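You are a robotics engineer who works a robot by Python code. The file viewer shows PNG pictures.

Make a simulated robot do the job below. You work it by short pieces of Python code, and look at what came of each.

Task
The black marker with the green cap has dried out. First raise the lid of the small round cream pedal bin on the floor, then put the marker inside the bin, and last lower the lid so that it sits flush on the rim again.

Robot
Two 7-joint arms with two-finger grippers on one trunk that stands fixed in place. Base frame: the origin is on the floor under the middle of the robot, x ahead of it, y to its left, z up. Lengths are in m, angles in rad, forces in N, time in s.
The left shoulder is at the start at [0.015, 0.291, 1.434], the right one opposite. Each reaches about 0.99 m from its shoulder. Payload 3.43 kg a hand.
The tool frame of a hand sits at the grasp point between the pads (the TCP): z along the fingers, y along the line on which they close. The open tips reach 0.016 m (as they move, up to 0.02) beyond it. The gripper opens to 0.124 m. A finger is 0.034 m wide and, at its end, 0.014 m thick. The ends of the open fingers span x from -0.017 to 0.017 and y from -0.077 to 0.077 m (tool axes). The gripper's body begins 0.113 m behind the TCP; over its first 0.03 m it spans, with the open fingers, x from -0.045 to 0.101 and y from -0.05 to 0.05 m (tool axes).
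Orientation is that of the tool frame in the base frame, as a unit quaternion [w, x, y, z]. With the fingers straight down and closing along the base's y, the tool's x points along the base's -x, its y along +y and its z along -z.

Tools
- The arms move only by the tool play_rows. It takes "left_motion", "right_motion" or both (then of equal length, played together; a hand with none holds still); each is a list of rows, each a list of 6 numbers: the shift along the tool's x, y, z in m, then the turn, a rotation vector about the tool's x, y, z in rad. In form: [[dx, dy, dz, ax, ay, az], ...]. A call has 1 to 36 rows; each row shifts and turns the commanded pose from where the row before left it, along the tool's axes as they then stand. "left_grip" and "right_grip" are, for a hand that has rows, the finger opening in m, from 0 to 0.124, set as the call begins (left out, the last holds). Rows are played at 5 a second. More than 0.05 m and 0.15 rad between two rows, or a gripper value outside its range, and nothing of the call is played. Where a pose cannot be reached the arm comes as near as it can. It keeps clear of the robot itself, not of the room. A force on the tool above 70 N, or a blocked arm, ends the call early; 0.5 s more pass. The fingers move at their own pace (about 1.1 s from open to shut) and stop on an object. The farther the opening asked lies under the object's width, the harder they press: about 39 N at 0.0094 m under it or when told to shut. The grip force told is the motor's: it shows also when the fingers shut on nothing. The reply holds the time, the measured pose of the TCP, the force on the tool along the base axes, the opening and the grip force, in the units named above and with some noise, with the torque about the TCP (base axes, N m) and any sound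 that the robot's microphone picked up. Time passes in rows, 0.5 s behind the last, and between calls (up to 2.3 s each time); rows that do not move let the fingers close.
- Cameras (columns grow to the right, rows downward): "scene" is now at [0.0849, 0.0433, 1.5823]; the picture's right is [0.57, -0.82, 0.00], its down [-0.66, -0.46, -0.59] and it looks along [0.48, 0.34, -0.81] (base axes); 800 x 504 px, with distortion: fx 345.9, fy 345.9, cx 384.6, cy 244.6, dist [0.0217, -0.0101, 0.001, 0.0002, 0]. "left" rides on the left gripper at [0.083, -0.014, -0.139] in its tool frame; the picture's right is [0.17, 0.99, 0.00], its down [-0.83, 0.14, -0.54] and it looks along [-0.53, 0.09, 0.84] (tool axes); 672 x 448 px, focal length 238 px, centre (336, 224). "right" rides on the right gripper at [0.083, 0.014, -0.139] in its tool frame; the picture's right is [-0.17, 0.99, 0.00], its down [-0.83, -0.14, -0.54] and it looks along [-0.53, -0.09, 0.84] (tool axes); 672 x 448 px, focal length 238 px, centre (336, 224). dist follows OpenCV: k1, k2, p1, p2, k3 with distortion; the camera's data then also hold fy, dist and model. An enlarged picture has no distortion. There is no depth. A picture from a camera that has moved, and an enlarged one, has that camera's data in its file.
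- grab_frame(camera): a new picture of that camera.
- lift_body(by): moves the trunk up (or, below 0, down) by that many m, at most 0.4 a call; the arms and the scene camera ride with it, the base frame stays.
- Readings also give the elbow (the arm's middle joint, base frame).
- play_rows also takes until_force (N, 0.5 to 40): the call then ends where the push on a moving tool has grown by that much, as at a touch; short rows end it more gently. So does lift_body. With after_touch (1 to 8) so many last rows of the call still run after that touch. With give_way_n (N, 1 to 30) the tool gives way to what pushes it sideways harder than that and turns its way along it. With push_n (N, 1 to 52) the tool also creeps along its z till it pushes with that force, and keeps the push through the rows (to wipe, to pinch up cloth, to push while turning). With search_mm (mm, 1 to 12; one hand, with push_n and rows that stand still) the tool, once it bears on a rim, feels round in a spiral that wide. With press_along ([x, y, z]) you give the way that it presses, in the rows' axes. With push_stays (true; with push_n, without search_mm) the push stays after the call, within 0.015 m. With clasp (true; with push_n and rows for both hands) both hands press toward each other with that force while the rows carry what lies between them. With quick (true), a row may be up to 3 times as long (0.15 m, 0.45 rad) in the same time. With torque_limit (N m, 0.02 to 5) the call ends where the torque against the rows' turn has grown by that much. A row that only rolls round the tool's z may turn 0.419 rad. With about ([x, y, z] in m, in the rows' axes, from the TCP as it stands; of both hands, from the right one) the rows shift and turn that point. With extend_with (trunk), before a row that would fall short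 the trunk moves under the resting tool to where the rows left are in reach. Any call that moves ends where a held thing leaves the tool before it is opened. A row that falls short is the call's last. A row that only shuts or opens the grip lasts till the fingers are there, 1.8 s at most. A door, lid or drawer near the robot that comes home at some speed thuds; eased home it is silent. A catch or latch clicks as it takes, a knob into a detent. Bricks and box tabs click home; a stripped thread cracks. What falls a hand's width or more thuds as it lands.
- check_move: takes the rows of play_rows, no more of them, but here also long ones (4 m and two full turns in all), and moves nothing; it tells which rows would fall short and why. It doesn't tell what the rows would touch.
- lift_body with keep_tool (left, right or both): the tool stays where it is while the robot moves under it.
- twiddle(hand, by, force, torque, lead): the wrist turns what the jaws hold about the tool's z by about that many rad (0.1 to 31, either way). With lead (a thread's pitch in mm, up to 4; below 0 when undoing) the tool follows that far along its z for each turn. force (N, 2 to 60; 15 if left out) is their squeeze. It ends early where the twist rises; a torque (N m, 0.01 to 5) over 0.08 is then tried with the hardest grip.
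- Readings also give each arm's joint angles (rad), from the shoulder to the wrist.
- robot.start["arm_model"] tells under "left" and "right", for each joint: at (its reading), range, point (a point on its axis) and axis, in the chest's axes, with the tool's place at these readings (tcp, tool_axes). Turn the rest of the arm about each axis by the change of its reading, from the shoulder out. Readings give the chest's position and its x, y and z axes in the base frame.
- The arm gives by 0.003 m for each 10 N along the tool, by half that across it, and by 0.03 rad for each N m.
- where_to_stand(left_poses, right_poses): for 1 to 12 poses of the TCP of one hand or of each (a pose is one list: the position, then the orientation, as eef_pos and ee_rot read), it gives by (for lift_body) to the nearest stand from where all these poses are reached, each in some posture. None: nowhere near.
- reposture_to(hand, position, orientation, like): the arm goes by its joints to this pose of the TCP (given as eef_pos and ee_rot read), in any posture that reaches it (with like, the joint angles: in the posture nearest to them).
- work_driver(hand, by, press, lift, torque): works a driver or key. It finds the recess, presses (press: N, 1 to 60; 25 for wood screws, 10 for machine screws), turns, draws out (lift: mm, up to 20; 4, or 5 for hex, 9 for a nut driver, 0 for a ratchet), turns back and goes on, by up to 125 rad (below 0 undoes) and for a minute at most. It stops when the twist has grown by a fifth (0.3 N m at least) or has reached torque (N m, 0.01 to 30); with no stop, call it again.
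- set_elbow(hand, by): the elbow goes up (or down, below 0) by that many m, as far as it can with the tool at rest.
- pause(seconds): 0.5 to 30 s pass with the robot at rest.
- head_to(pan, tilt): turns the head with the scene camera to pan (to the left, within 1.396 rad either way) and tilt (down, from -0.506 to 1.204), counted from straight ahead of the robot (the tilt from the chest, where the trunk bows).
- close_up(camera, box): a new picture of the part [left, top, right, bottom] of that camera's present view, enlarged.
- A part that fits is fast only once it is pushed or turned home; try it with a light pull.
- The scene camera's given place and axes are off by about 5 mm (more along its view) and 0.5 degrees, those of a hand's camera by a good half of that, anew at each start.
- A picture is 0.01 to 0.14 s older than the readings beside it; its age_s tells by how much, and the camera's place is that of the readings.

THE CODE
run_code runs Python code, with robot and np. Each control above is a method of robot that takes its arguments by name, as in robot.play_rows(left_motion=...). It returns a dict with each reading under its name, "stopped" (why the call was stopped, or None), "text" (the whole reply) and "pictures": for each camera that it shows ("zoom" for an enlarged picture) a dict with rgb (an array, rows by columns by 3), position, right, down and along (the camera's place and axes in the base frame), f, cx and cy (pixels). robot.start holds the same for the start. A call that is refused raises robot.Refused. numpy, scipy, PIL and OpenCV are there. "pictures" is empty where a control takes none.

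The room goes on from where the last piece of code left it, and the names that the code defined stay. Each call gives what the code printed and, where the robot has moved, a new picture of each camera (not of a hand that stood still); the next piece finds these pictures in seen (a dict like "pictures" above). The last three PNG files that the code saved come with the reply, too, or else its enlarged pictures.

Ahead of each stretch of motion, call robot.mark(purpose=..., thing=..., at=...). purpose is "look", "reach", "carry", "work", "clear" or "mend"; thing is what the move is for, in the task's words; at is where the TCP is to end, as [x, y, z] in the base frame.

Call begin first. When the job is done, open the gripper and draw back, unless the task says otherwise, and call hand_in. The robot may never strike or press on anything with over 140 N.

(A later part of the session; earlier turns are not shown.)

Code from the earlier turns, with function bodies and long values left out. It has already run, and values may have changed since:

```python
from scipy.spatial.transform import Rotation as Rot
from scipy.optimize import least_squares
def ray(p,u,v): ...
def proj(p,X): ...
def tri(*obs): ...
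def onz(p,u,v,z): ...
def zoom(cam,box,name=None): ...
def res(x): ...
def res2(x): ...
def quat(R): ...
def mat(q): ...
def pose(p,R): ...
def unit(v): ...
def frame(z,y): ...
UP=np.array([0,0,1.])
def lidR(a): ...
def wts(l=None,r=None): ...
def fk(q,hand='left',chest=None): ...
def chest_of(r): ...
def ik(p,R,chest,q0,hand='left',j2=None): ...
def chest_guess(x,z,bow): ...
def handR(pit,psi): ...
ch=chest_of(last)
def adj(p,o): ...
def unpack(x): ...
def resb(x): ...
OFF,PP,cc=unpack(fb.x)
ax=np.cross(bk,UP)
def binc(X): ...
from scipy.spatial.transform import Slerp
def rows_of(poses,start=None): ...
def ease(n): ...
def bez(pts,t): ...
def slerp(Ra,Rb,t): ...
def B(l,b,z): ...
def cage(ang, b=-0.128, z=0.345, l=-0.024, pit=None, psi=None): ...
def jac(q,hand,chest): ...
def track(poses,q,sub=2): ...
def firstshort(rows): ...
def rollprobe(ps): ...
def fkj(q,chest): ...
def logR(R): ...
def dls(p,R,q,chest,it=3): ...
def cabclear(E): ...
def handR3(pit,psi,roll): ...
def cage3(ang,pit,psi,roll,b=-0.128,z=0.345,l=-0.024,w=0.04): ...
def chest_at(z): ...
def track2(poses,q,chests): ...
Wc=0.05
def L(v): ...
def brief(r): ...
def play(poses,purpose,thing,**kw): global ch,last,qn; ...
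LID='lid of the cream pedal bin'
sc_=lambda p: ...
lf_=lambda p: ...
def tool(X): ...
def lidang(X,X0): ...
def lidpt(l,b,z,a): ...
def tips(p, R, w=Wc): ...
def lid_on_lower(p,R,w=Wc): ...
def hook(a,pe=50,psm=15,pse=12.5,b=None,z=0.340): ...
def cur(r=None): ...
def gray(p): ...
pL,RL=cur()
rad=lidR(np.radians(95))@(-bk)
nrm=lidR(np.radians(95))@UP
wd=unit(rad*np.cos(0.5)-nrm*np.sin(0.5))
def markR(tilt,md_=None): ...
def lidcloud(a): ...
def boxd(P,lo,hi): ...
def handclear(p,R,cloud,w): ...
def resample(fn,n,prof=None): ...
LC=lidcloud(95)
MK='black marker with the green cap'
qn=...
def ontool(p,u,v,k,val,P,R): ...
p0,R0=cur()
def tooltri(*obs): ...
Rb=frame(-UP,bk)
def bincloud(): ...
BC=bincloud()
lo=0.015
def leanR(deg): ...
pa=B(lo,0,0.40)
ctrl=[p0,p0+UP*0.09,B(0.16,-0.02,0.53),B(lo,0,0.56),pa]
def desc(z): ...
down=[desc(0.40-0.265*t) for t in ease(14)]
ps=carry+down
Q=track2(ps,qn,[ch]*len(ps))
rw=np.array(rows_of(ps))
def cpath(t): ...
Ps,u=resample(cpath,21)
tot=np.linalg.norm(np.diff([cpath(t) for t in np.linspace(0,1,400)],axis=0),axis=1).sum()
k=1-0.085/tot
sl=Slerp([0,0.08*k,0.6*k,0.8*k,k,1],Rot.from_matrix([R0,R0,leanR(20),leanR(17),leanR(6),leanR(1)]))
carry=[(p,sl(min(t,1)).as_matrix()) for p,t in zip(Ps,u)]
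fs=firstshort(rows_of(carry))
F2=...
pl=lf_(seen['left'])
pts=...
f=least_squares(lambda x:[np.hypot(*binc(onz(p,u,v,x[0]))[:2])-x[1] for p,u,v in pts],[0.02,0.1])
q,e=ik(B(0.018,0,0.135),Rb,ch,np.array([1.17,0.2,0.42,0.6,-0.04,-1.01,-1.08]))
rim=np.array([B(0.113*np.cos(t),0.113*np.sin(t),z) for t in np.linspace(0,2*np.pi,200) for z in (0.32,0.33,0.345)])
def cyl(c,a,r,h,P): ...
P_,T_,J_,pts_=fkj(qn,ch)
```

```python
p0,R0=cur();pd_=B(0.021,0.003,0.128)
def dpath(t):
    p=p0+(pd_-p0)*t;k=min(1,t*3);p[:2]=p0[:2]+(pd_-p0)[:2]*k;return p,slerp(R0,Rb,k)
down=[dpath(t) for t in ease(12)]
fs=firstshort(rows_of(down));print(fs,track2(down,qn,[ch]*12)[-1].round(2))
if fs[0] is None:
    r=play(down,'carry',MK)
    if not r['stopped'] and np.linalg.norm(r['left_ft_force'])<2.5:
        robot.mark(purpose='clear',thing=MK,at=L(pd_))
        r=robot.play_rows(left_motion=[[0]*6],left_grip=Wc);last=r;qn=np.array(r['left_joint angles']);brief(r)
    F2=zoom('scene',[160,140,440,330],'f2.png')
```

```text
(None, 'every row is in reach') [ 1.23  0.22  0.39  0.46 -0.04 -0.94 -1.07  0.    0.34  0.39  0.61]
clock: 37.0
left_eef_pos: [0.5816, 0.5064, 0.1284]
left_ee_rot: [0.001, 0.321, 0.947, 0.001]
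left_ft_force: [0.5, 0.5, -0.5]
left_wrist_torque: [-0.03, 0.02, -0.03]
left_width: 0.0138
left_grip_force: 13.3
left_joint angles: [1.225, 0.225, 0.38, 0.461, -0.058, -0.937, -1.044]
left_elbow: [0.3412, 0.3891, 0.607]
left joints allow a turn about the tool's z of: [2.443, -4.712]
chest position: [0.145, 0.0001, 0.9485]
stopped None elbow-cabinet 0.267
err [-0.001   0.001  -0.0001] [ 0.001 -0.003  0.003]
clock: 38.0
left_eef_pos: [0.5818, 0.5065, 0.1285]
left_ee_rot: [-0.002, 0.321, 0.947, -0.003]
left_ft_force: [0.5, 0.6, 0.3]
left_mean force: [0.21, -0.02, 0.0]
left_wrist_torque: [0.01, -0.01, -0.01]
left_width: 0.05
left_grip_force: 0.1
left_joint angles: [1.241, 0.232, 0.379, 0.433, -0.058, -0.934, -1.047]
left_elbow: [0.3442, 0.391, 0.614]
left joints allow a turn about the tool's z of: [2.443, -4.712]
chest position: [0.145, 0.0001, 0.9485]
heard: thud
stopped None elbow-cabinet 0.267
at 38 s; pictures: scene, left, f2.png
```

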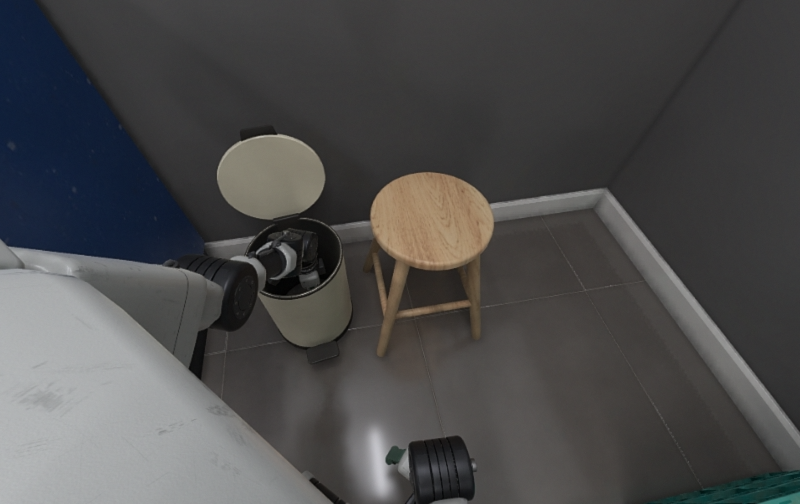

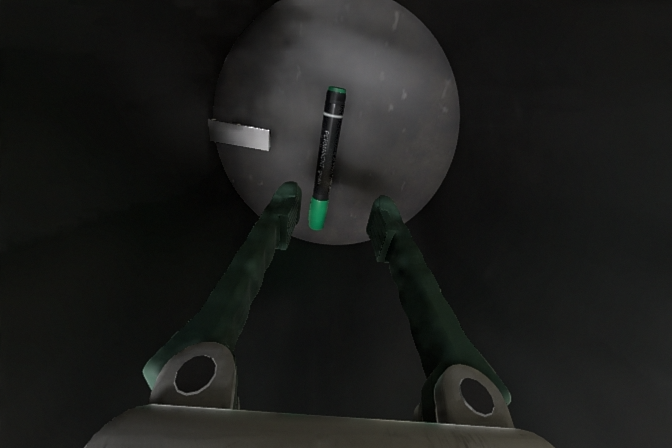

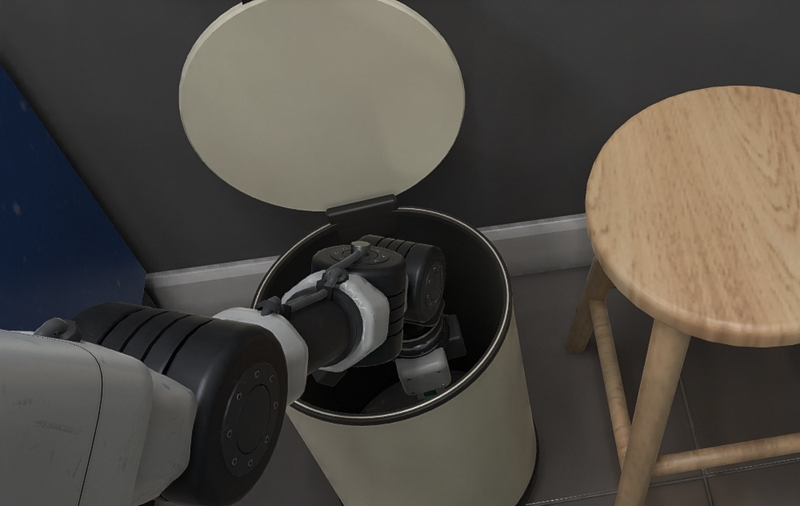

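```python
p0,R0=cur()
pC=pL-nrm*0.004
top=p0.copy();top[2]=0.30
c2=[top,top+UP*0.13,B(-0.012,0.02,0.64),pC+wd*0.10,pC]
def upath(t): return p0+(top-p0)*t/0.3 if t<=0.3 else bez(c2,(t-0.3)/0.7)
Ps,u=resample(upath,24)
def Rup(p):
    k=np.clip((p[2]-0.30)/0.27,0,1);return slerp(R0,RL,k*k*(3-2*k)*0.4+0.6*k)
up=[(p,Rup(p)) for p in Ps]
cl=[hook(a) for a in (92,87,82,77,72,66,60,50,40,30,20,10)]
ps=up+cl
Q=track2(ps,qn,[ch]*len(ps));rw=np.array(rows_of(up));fs=firstshort(rows_of(ps))
print(fs,np.linalg.norm(rw[:,:3],axis=1).max(),np.linalg.norm(rw[:,3:],axis=1).max(),np.abs(np.diff(Q[:,:7],axis=0)).max())
for (p,R),q in zip(ps,Q): print(binc(p).round(3),handclear(p,R,LC,Wc).round(3),q.round(2),round(cabclear(q[8:]),2))
```

```text
(None, 'every row is in reach') 0.03910486563589213 0.13197306147804655 0.5321177678537061
[0.02  0.004 0.131] [0.193 0.141 0.039] [ 1.22  0.23  0.38  0.48 -0.06 -0.96 -1.04  0.    0.34  0.39  0.61] 0.27
[0.02  0.004 0.139] [0.188 0.135 0.039] [ 1.19  0.21  0.39  0.57 -0.07 -1.01 -1.04  0.    0.33  0.38  0.6 ] 0.26
[0.02  0.004 0.151] [0.181 0.124 0.039] [ 1.15  0.2   0.4   0.68 -0.08 -1.08 -1.03  0.    0.32  0.38  0.59] 0.26
[0.02  0.004 0.168] [0.172 0.11  0.039] [ 1.11  0.18  0.41  0.8  -0.09 -1.16 -1.02  0.    0.3   0.37  0.58] 0.26
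[0.02  0.004 0.19 ] [0.162 0.094 0.041] [ 1.07  0.16  0.43  0.93 -0.1  -1.25 -1.01  0.    0.29  0.37  0.58] 0.26
[0.02  0.004 0.216] [0.153 0.079 0.043] [ 1.04  0.15  0.44  1.05 -0.11 -1.34 -1.01  0.    0.28  0.36  0.57] 0.26
[0.02  0.004 0.246] [0.148 0.069 0.046] [ 1.02  0.13  0.46  1.17 -0.13 -1.44 -1.01  0.    0.27  0.36  0.57] 0.26
[0.02  0.004 0.278] [0.146 0.069 0.049] [ 1.01  0.12  0.48  1.29 -0.14 -1.54 -1.01  0.    0.27  0.35  0.57] 0.27
[0.019 0.004 0.313] [0.144 0.073 0.057] [ 0.99  0.1   0.49  1.42 -0.14 -1.62 -1.01  0.    0.26  0.34  0.57] 0.27
[0.018 0.005 0.35 ] [0.138 0.074 0.071] [ 0.94  0.08  0.48  1.59 -0.15 -1.65 -1.01  0.    0.24  0.34  0.56] 0.27
[0.016 0.007 0.389] [0.134 0.073 0.082] [ 0.89  0.07  0.47  1.75 -0.15 -1.65 -1.    0.    0.22  0.33  0.56] 0.28
[0.013 0.01  0.428] [0.131 0.074 0.094] [ 0.83  0.08  0.45  1.9  -0.16 -1.62 -0.98  0.    0.2   0.33  0.55] 0.27
[0.009 0.015 0.466] [0.126 0.071 0.103] [ 0.77  0.09  0.43  2.03 -0.16 -1.57 -0.96  0.    0.18  0.34  0.55] 0.27
[0.005 0.022 0.504] [0.119 0.069 0.11 ] [ 0.73  0.12  0.42  2.13 -0.16 -1.52 -0.94  0.    0.16  0.35  0.55] 0.26
[0.001 0.031 0.54 ] [0.111 0.064 0.119] [ 0.72  0.14  0.44  2.2  -0.16 -1.5  -0.94  0.    0.16  0.36  0.55] 0.25
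[-0.002  0.042  0.573] [0.1   0.056 0.125] [ 0.75  0.12  0.49  2.24 -0.17 -1.5  -1.    0.    0.17  0.35  0.55] 0.25
[-0.006  0.056  0.602] [0.088 0.045 0.129] [ 0.87  0.07  0.57  2.25 -0.18 -1.58 -1.12  0.    0.21  0.34  0.55] 0.27
[-0.01   0.075  0.624] [0.071 0.035 0.132] [ 0.96  0.07  0.62  2.23 -0.17 -1.64 -1.21  0.    0.25  0.34  0.56] 0.28
[-0.012  0.098  0.633] [0.048 0.023 0.124] [ 1.02  0.09  0.65  2.17 -0.17 -1.65 -1.26  0.    0.27  0.34  0.57] 0.27
[-0.013  0.118  0.625] [0.028 0.012 0.106] [ 1.05  0.1   0.67  2.11 -0.17 -1.61 -1.28  0.    0.28  0.35  0.57] 0.27
[-0.014  0.13   0.613] [0.016 0.006 0.089] [ 1.05  0.11  0.68  2.06 -0.17 -1.56 -1.29  0.    0.28  0.35  0.57] 0.27
[-0.014  0.136  0.602] [0.008 0.005 0.077] [ 1.04  0.11  0.68  2.03 -0.17 -1.53 -1.29  0.    0.27  0.35  0.57] 0.27
[-0.014  0.14   0.595] [0.005 0.003 0.07 ] [ 1.04  0.11  0.68  2.01 -0.17 -1.5  -1.29  0.    0.27  0.35  0.57] 0.27
[-0.014  0.141  0.593] [0.003 0.002 0.067] [ 1.03  0.11  0.68  2.   -0.16 -1.5  -1.28  0.    0.27  0.35  0.57] 0.27
[-0.013  0.125  0.594] [ 0.017 -0.007  0.08 ] [ 0.96  0.09  0.66  2.07 -0.16 -1.44 -1.26  0.    0.25  0.34  0.56] 0.27
[-0.013  0.104  0.593] [0.035 0.003 0.096] [ 0.85  0.11  0.58  2.14 -0.12 -1.37 -1.2   0.    0.21  0.35  0.56] 0.26
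[-0.013  0.084  0.591] [0.053 0.02  0.113] [ 0.69  0.22  0.43  2.2   0.02 -1.3  -1.1   0.    0.15  0.39  0.56] 0.22
[-0.013  0.064  0.589] [0.072 0.04  0.131] [ 0.54  0.44  0.2   2.25  0.36 -1.24 -1.06  0.    0.1   0.46  0.59] 0.17
[-0.013  0.043  0.586] [0.09 0.06 0.15] [ 0.51  0.66 -0.11  2.28  0.89 -1.18 -1.22  0.    0.1   0.52  0.63] 0.12
[-0.013  0.019  0.579] [0.111 0.085 0.173] [ 0.53  0.67 -0.3   2.3   1.23 -1.05 -1.44  0.    0.11  0.52  0.63] 0.11
[-0.013 -0.004  0.57 ] [0.132 0.108 0.196] [ 0.5   0.61 -0.36  2.31  1.3  -0.89 -1.53  0.    0.09  0.5   0.62] 0.14
[-0.013 -0.039  0.55 ] [0.164 0.142 0.224] [ 0.44  0.54 -0.43  2.32  1.33 -0.75 -1.55  0.    0.07  0.48  0.61] 0.17
[-0.014 -0.066  0.521] [0.188 0.166 0.243] [ 0.38  0.54 -0.5   2.28  1.29 -0.65 -1.44  0.    0.05  0.48  0.61] 0.19
[-0.015 -0.088  0.487] [0.207 0.185 0.26 ] [ 0.34  0.55 -0.56  2.2   1.25 -0.55 -1.31  0.    0.03  0.48  0.62] 0.2
[-0.016 -0.109  0.453] [0.224 0.203 0.276] [ 0.31  0.54 -0.61  2.11  1.21 -0.46 -1.2   0.    0.02  0.47  0.62] 0.21
[-0.016 -0.132  0.416] [0.244 0.222 0.293] [ 0.3   0.52 -0.65  2.    1.18 -0.37 -1.1   0.    0.02  0.47  0.62] 0.22
at 38 s; pictures: scene
```

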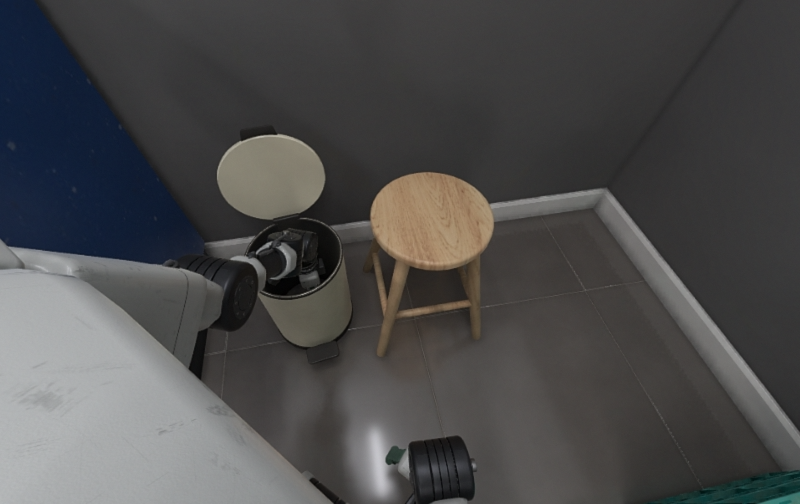

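```python
pC=pL-nrm*0.002+rad*0.003
wd2=unit(rad*np.cos(0.33)-nrm*np.sin(0.33))
c2=[top,top+UP*0.13,B(-0.012,0.02,0.66),pC+wd2*0.11,pC]
Ps,u=resample(upath,25);up=[(p,Rup(p)) for p in Ps]
print([handclear(p,R,LC,Wc)[:2].round(3) for p,R in up[-8:]])
fs=firstshort(rows_of(up));print(fs)
if fs[0] is None:
    r=play(up,'reach',LID)
    F1=zoom('left',[230,110,440,290],'f1.png');F2=zoom('scene',[170,120,430,285],'f2.png')
```

```text
[array([0.078, 0.042]), array([0.059, 0.036]), array([0.037, 0.03 ]), array([0.019, 0.019]), array([0.01 , 0.013]), array([0.004, 0.01 ]), array([0.004, 0.007]), array([0.003, 0.006])]
(None, 'every row is in reach')
clock: 43.4
left_eef_pos: [0.6406, 0.6347, 0.5946]
left_ee_rot: [0.212, 0.335, 0.865, 0.309]
left_ft_force: [0.2, -0.5, -0.7]
left_wrist_torque: [-0.01, 0.0, 0.02]
left_width: 0.05
left_grip_force: 0.0
left_joint angles: [1.025, 0.113, 0.651, 2.007, -0.056, -1.492, -1.363]
left_elbow: [0.2686, 0.3531, 0.5721]
left joints allow a turn about the tool's z of: [2.793, -5.585]
chest position: [0.145, 0.0001, 0.9486]
stopped None elbow-cabinet 0.266
err [-0.0006 -0.0027 -0.0018] [ 0.002 -0.005  0.001]
at 43 s; pictures: scene, left, f1.png, f2.png
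```

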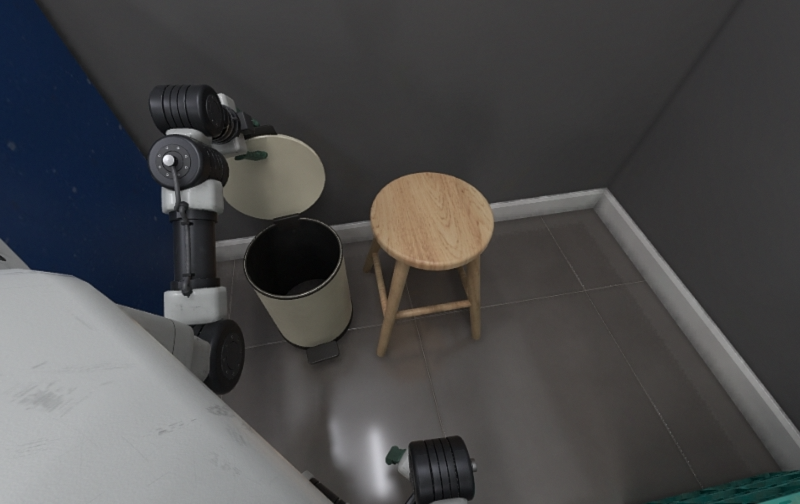

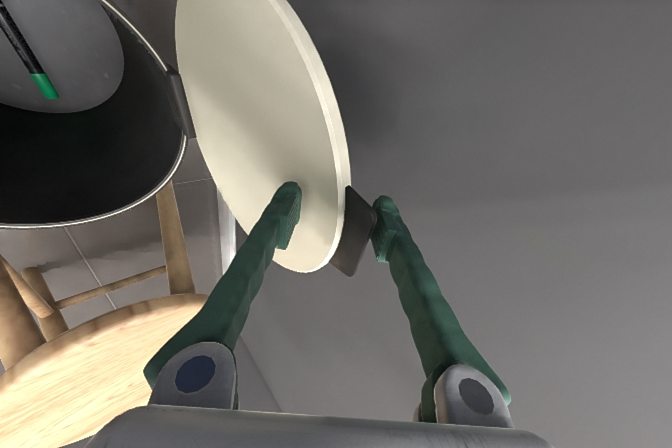

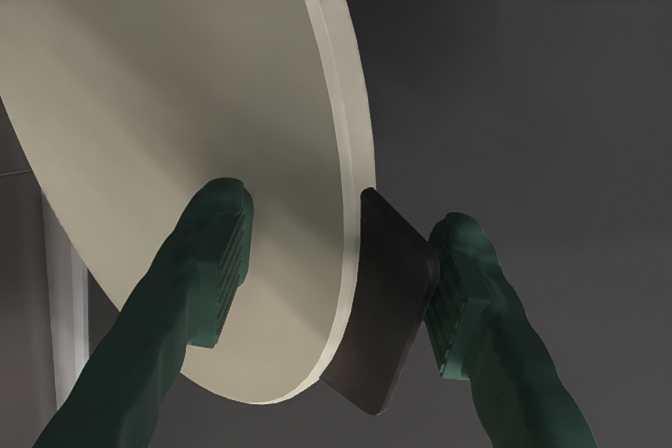

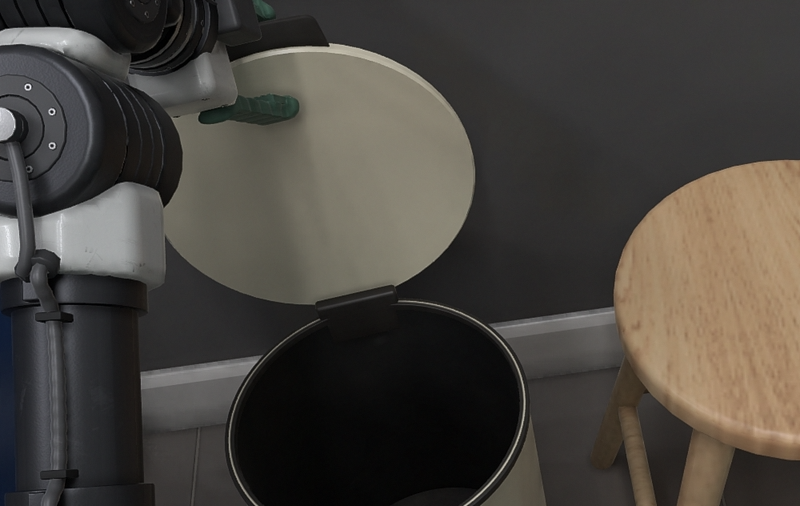

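```python
def shut(a,d=0.0,z=0.340):
    b=np.interp(a,[7,22,35,60,85,110],[-0.128,-0.104,-0.104,-0.090,-0.087,-0.087])
    psi=np.interp(a,[0,50,100],[24,15,12.5])+d*np.interp(a,[30,55,85,96],[0,1,1,0])
    return cage3(a,np.interp(a,[0,58,83,100],[25,25,38.7,50]),psi,0,b=b,z=z,w=Wc,l=-0.022)
A_=95.5-(95.5-62)*ease(12)
for d in (0.5,0,-0.5,-1,-1.5,-2):
    ps=[shut(a,d) for a in list(A_)+list(range(57,-4,-5))]
    Q=track2(ps,qn,[ch]*len(ps))
    print(d,firstshort(rows_of(ps))[1][:60],round(min(cabclear(e) for e in Q[:,8:]),3),Q[:,1].min().round(2),Q[:,4].max().round(2),np.abs(np.diff(Q[:,:7],axis=0)).max().round(2),Q[11].round(2))
```

```text
0.5 every row is in reach 0.212 0.07 0.79 0.26 [ 0.44  0.23  0.05  2.3   0.76 -0.89 -1.52  0.    0.06  0.38  0.57]
0 every row is in reach 0.171 0.08 1.0 0.32 [ 0.44  0.39 -0.1   2.3   0.96 -0.91 -1.51  0.    0.07  0.43  0.59]
-0.5 every row is in reach 0.123 0.1 1.21 0.38 [ 0.48  0.54 -0.26  2.29  1.17 -0.93 -1.5   0.    0.09  0.48  0.61]
-1 every row is in reach 0.071 0.1 1.43 0.44 [ 0.56  0.7  -0.46  2.28  1.4  -0.96 -1.49  0.    0.12  0.53  0.63]
-1.5 every row is in reach 0.02 0.1 1.47 0.52 [ 0.6   0.72 -0.51  2.27  1.47 -0.96 -1.52  0.    0.13  0.53  0.64]
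-2 every row is in reach 0.007 0.1 1.47 0.55 [ 0.6   0.69 -0.49  2.27  1.47 -0.96 -1.56  0.    0.13  0.53  0.63]
at 43 s; pictures: scene
```

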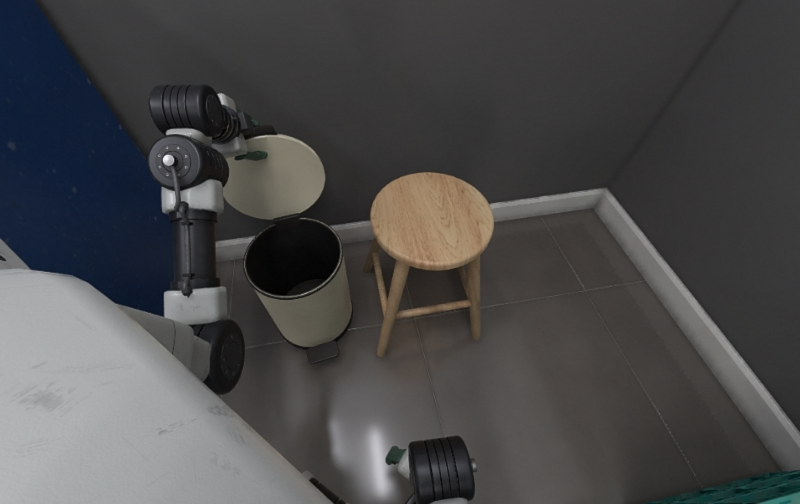

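```python
for d in (0.5,0.8,1.1,1.5,2,3):
    ps=[shut(a,d) for a in list(A_)+list(range(57,-4,-5))]
    Q=track2(ps,qn,[ch]*len(ps))
    print(d,firstshort(rows_of(ps))[1][:100],round(min(cabclear(e) for e in Q[:,8:]),3),Q[:,1].min().round(2),Q[:,4].max().round(2),np.abs(np.diff(Q[:,:7],axis=0)).max().round(2),Q[11].round(2))
A1_=95.5-(95.5-76)*ease(8)
for d in (-0.3,0.7,1.7):
    ps=[shut(a,d) for a in A1_];Q=track2(ps,qn,[ch]*len(ps));print(d,firstshort(rows_of(ps))[1][:60],Q[-1].round(2),cabclear(Q[-1,8:]))
ps=[shut(a,0.7) for a in A1_]
if firstshort(rows_of(ps))[0] is None:
    r=play(ps,'work',LID)
    F1=zoom('left',[230,110,440,290],'f1.png');F2=zoom('scene',[170,120,430,285],'f2.png')
```

```text
0.5 every row is in reach 0.212 0.07 0.79 0.26 [ 0.44  0.23  0.05  2.3   0.76 -0.89 -1.52  0.    0.06  0.38  0.57]
0.8 every row is in reach 0.235 0.04 0.67 0.23 [ 0.44  0.15  0.12  2.3   0.65 -0.88 -1.53  0.    0.06  0.35  0.57]
1.1 every row is in reach 0.257 -0.05 0.55 0.2 [ 0.45  0.06  0.2   2.31  0.53 -0.87 -1.54  0.    0.06  0.32  0.56]
1.5 every row is in reach 0.273 -0.18 0.4 0.16 [ 0.48 -0.05  0.3   2.31  0.39 -0.87 -1.55  0.    0.07  0.28  0.56]
2 every row is in reach 0.274 -0.34 0.21 0.11 [ 0.52 -0.18  0.43  2.31  0.21 -0.86 -1.56  0.    0.08  0.24  0.56]
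3 every row is in reach 0.275 -0.4 0.06 0.11 [ 0.67 -0.39  0.72  2.31 -0.14 -0.86 -1.59  0.    0.14  0.16  0.57]
-0.3 every row is in reach [ 0.55  0.44  0.14  2.25  0.51 -1.22 -1.18  0.    0.1   0.46  0.59] 0.16816061356826317
0.7 every row is in reach [ 0.6   0.21  0.32  2.25  0.33 -1.19 -1.31  0.    0.12  0.38  0.56] 0.23522072601169686
1.7 every row is in reach [ 0.69  0.    0.5   2.25  0.12 -1.18 -1.41  0.    0.15  0.31  0.55] 0.30137093804246057
clock: 45.5
left_eef_pos: [0.5905, 0.5703, 0.5857]
left_ee_rot: [0.252, 0.34, 0.814, 0.398]
left_ft_force: [-0.7, 0.2, -0.2]
left_wrist_torque: [0.0, 0.04, -0.01]
left_width: 0.05
left_grip_force: 0.0
left_joint angles: [0.621, 0.164, 0.347, 2.253, 0.321, -1.192, -1.363]
left_elbow: [0.119, 0.3651, 0.5592]
left joints allow a turn about the tool's z of: [3.316, -0.524]
chest position: [0.1455, -0.0001, 0.9499]
stopped None elbow-cabinet 0.25
err [-0.0007 -0.0005  0.0005] [ 0.     0.004 -0.001]
at 45 s; pictures: scene, left, f1.png, f2.png
```

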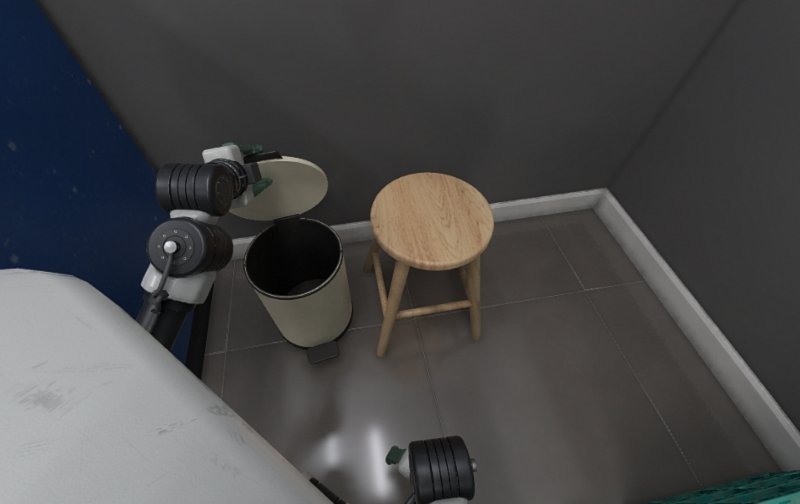

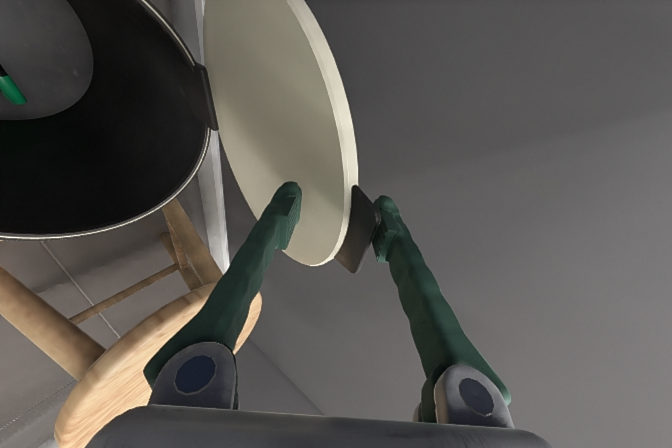

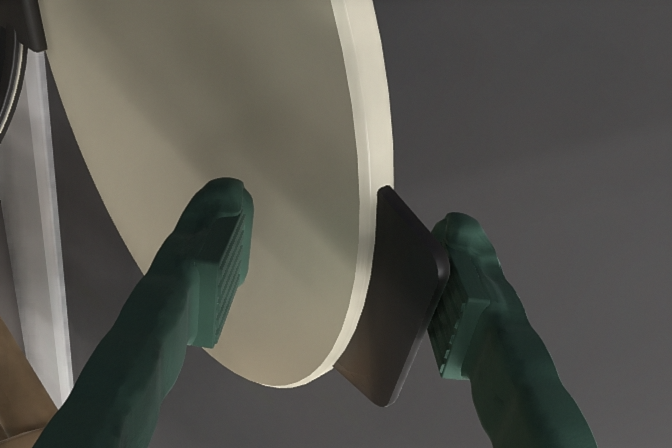

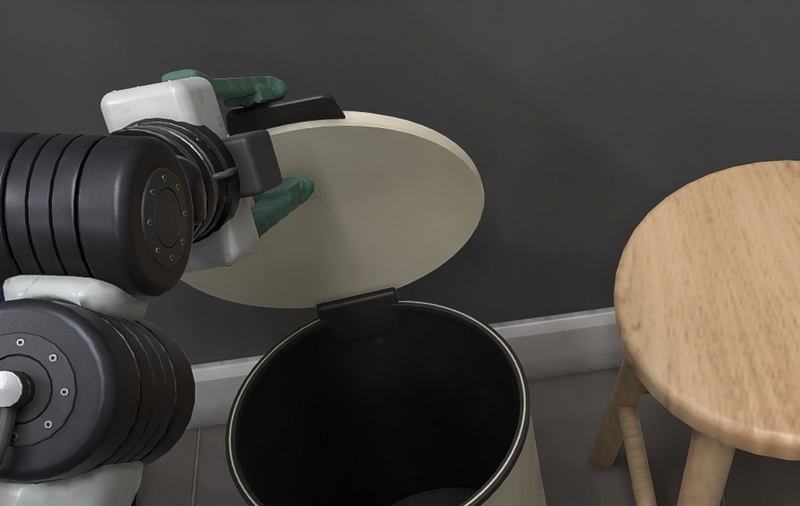

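```python
A2_=76-(76-22)*ease(17)
for d in (0.2,0.45,0.7):
    ps=[shut(a,d) for a in list(A2_)+[15,8,0,-4]];Q=track2(ps,qn,[ch]*len(ps))
    print(d,firstshort(rows_of(ps))[1][:100],round(min(cabclear(e) for e in Q[:,8:]),3),Q[:,1].min().round(2),Q[:,4].max().round(2),np.abs(np.diff(Q[:,:7],axis=0)).max().round(2),Q[-1].round(2))
ps=[shut(a,0.45) for a in A2_];Q=track2(ps,qn,[ch]*len(ps))
if firstshort(rows_of(ps))[0] is None and min(cabclear(e) for e in Q[:,8:])>0.19:
    r=play(ps,'work',LID)
    F1=zoom('left',[230,110,440,290],'f1.png');F2=zoom('scene',[170,170,430,335],'f2.png')
```

```text
0.2 every row is in reach 0.244 0.01 0.64 0.12 [ 0.15  0.03 -0.05  1.83  0.48 -0.05 -1.2   0.   -0.05  0.3   0.61]
0.45 every row is in reach 0.248 -0.02 0.61 0.12 [ 0.15  0.01 -0.03  1.83  0.45 -0.05 -1.22  0.   -0.05  0.29  0.61]
0.7 every row is in reach 0.251 -0.04 0.58 0.12 [ 0.15 -0.01 -0.01  1.84  0.42 -0.05 -1.23  0.   -0.05  0.29  0.61]
clock: 49.2
left_eef_pos: [0.4912, 0.4458, 0.4576]
left_ee_rot: [0.312, 0.357, 0.754, 0.454]
left_ft_force: [0.4, -0.2, -0.5]
left_wrist_torque: [-0.03, -0.01, -0.02]
left_width: 0.05
left_grip_force: 0.4
left_joint angles: [0.155, -0.012, 0.017, 2.149, 0.494, -0.349, -1.377]
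left_elbow: [-0.0452, 0.2875, 0.6073]
left joints allow a turn about the tool's z of: [1.745, -1.222]
chest position: [0.1456, -0.0001, 0.9498]
stopped None elbow-cabinet 0.394
err [ 0.0006  0.0005 -0.0006] [ 0.001 -0.005 -0.004]
at 49 s; pictures: scene, left, f1.png, f2.png
```

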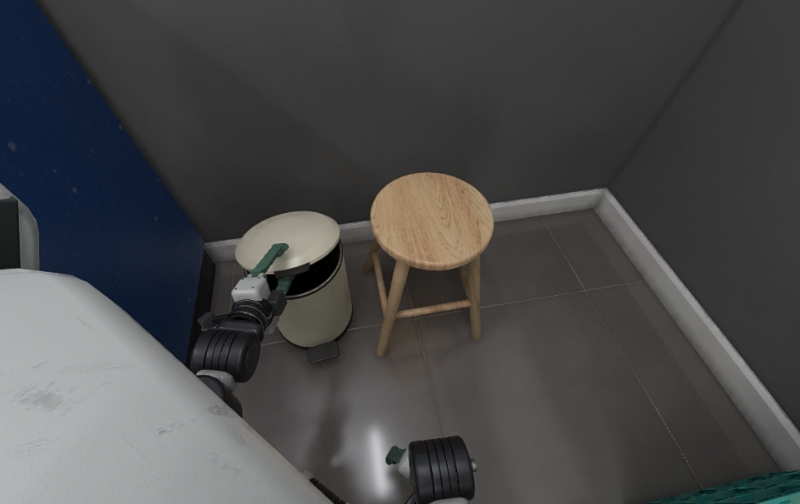

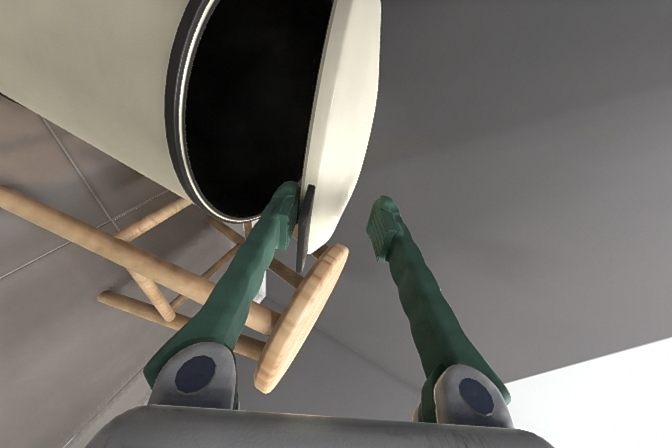

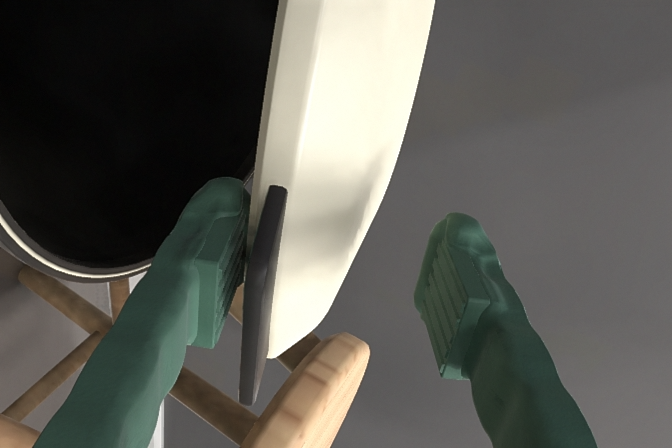

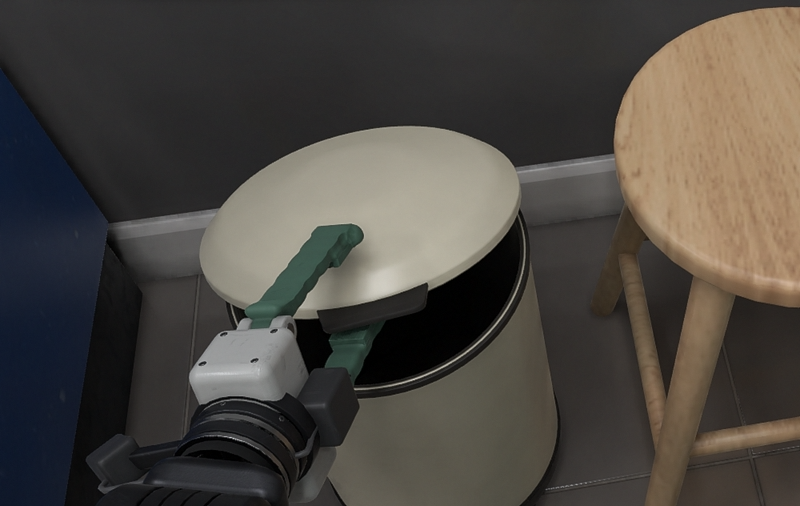

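```python
A3_=[21,18.8,16,13,10,7.3,5,3.1,1.6,0.4,-0.6,-1.4,-2.0]
ps=[shut(a) for a in A3_]
fs=firstshort(rows_of(ps));print(fs,binc(ps[-1][0]))
if fs[0] is None:
    r=play(ps,'work',LID)
    F1=zoom('left',[230,110,440,250],'f1.png');F2=zoom('scene',[225,250,375,345],'f2.png')
```

```text
(None, 'every row is in reach') [-0.0169 -0.1379  0.3636]
clock: 52.2
left_eef_pos: [0.467, 0.4177, 0.3638]
left_ee_rot: [0.335, 0.372, 0.745, 0.441]
left_ft_force: [-0.6, 0.5, -0.6]
left_wrist_torque: [0.01, -0.01, 0.02]
left_width: 0.05
left_grip_force: 0.1
left_joint angles: [0.138, -0.002, -0.017, 1.869, 0.436, -0.068, -1.234]
left_elbow: [-0.0501, 0.2906, 0.6132]
left joints allow a turn about the tool's z of: [1.92, -0.873]
chest position: [0.1456, -0.0001, 0.9498]
heard: thud
stopped None elbow-cabinet 0.394
err [-0.0001  0.001   0.0001] [0.    0.001 0.   ]
at 52 s; pictures: scene, left, f1.png, f2.png
```

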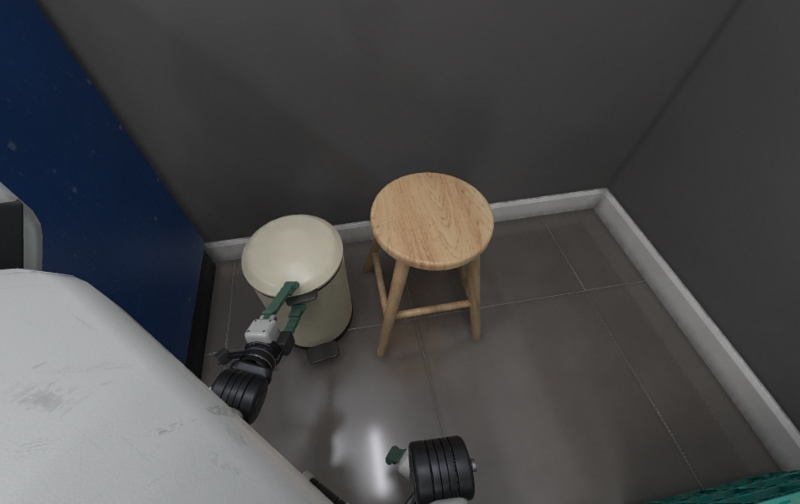

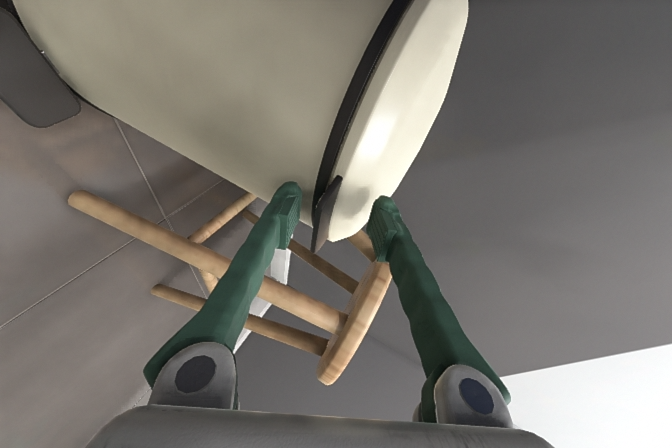

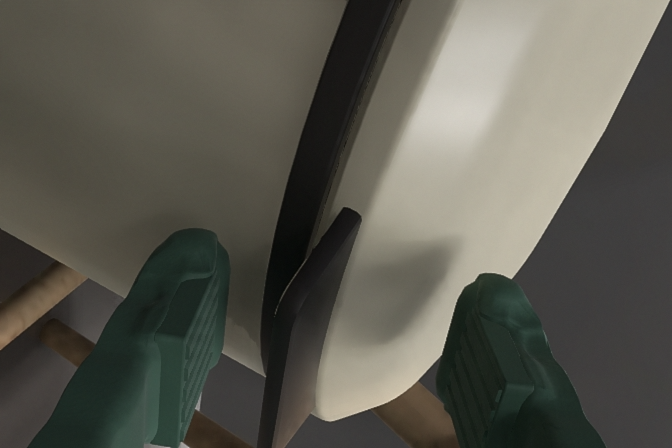

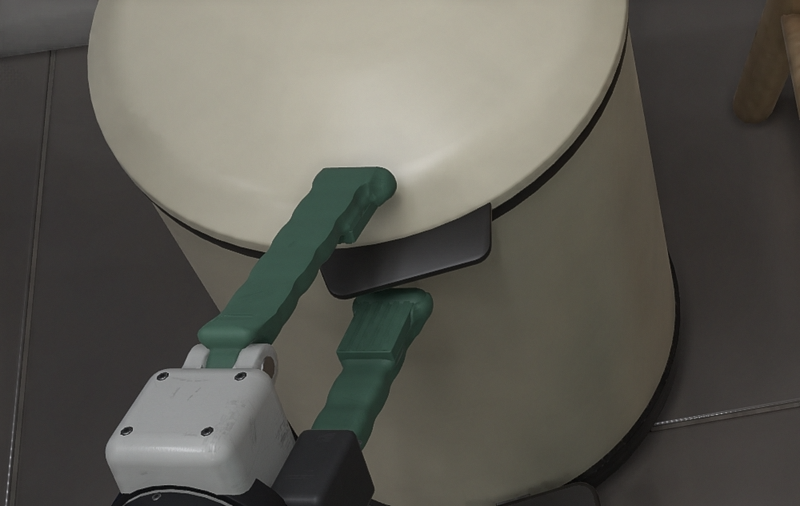

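```python
print('tab root now',tri((sc_(F2),491,203),(lf_(F1),317,400))[0] if False else (proj(lf_(F1),PP['rootL']),proj(sc_(F2),PP['rootR'])))
p0,R0=cur()
for end in (p0-R0[:,2]*0.10-ax*0.035+UP*0.02,p0-R0[:,2]*0.08-ax*0.06+UP*0.03,p0-R0[:,2]*0.06-ax*0.06+UP*0.03):
    ps=[(bez([p0,p0-R0[:,2]*0.06,end],t),R0) for t in ease(8)]
    fs=firstshort(rows_of(ps));print(fs,end)
    if fs[0] is None:
        r=play(ps,'clear',LID,left_grip=0.124);break
F1=zoom('left',[180,80,420,240],'f1.png');F2=zoom('scene',[215,203,385,310],'f2.png')
print(proj(sc_(F2),PP['rootL']),proj(sc_(F2),PP['rootR']),proj(lf_(F1),PP['rootL']))
```

```text
tab root now (array([363.4176, 213.5129]), array([490.3759, 203.2682]))
(None, 'every row is in reach') [0.3565 0.3982 0.4224]
clock: 54.1
left_eef_pos: [0.3549, 0.3973, 0.4223]
left_ee_rot: [0.334, 0.373, 0.746, 0.439]
left_ft_force: [-0.1, -0.3, 0.2]
left_wrist_torque: [0.01, -0.03, 0.0]
left_width: 0.1239
left_grip_force: 0.0
left_joint angles: [-0.199, -0.024, -0.07, 2.117, 0.463, 0.031, -1.243]
left_elbow: [-0.1468, 0.2791, 0.6993]
left joints allow a turn about the tool's z of: [1.745, -1.571]
chest position: [0.1455, -0.0001, 0.9498]
stopped None elbow-cabinet 0.466
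err [-0.001  -0.0015  0.    ] [-0.002  0.005 -0.001]
[322.6604 443.8404] [479.9034 402.2457] [396.2543 212.361 ]
at 54 s; pictures: scene, left, f1.png, f2.png
```

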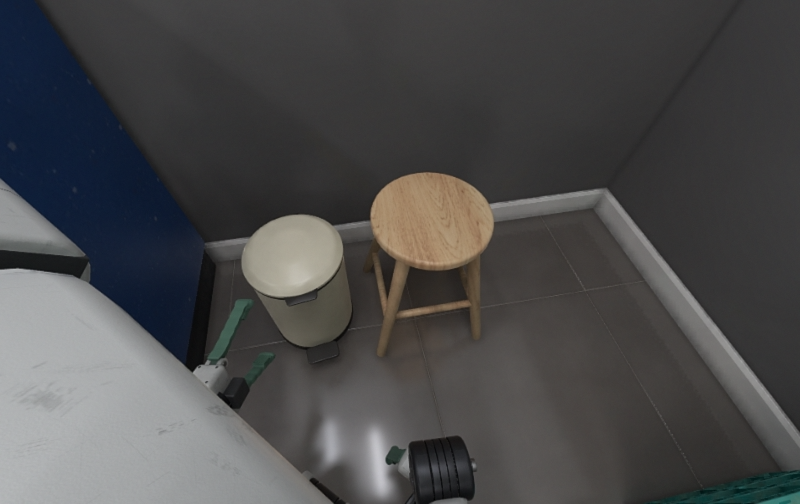

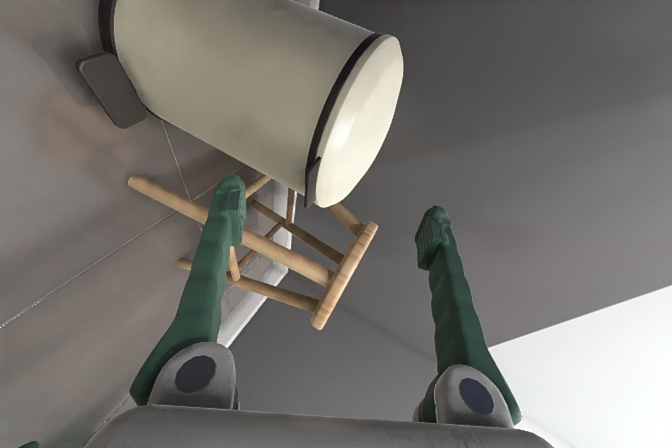

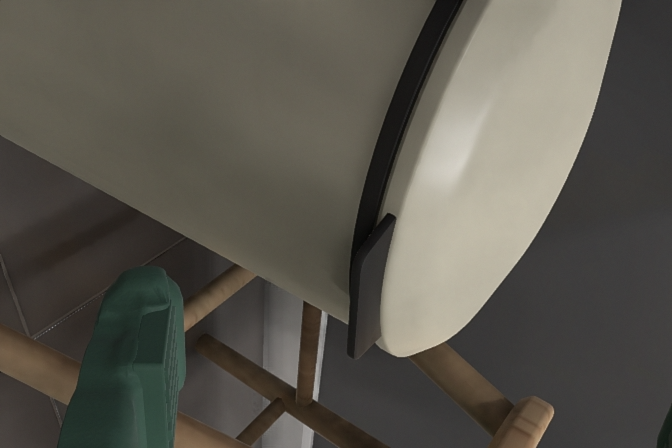

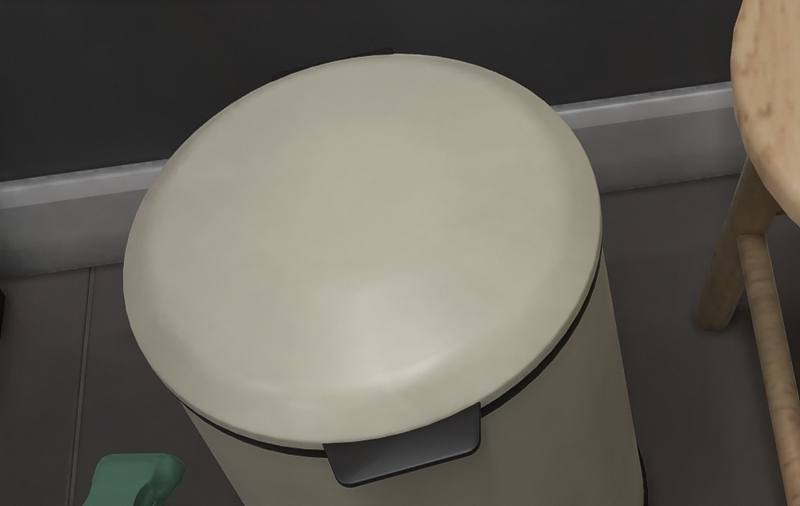

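Request:
hand_in()

```text
Handed in.
```

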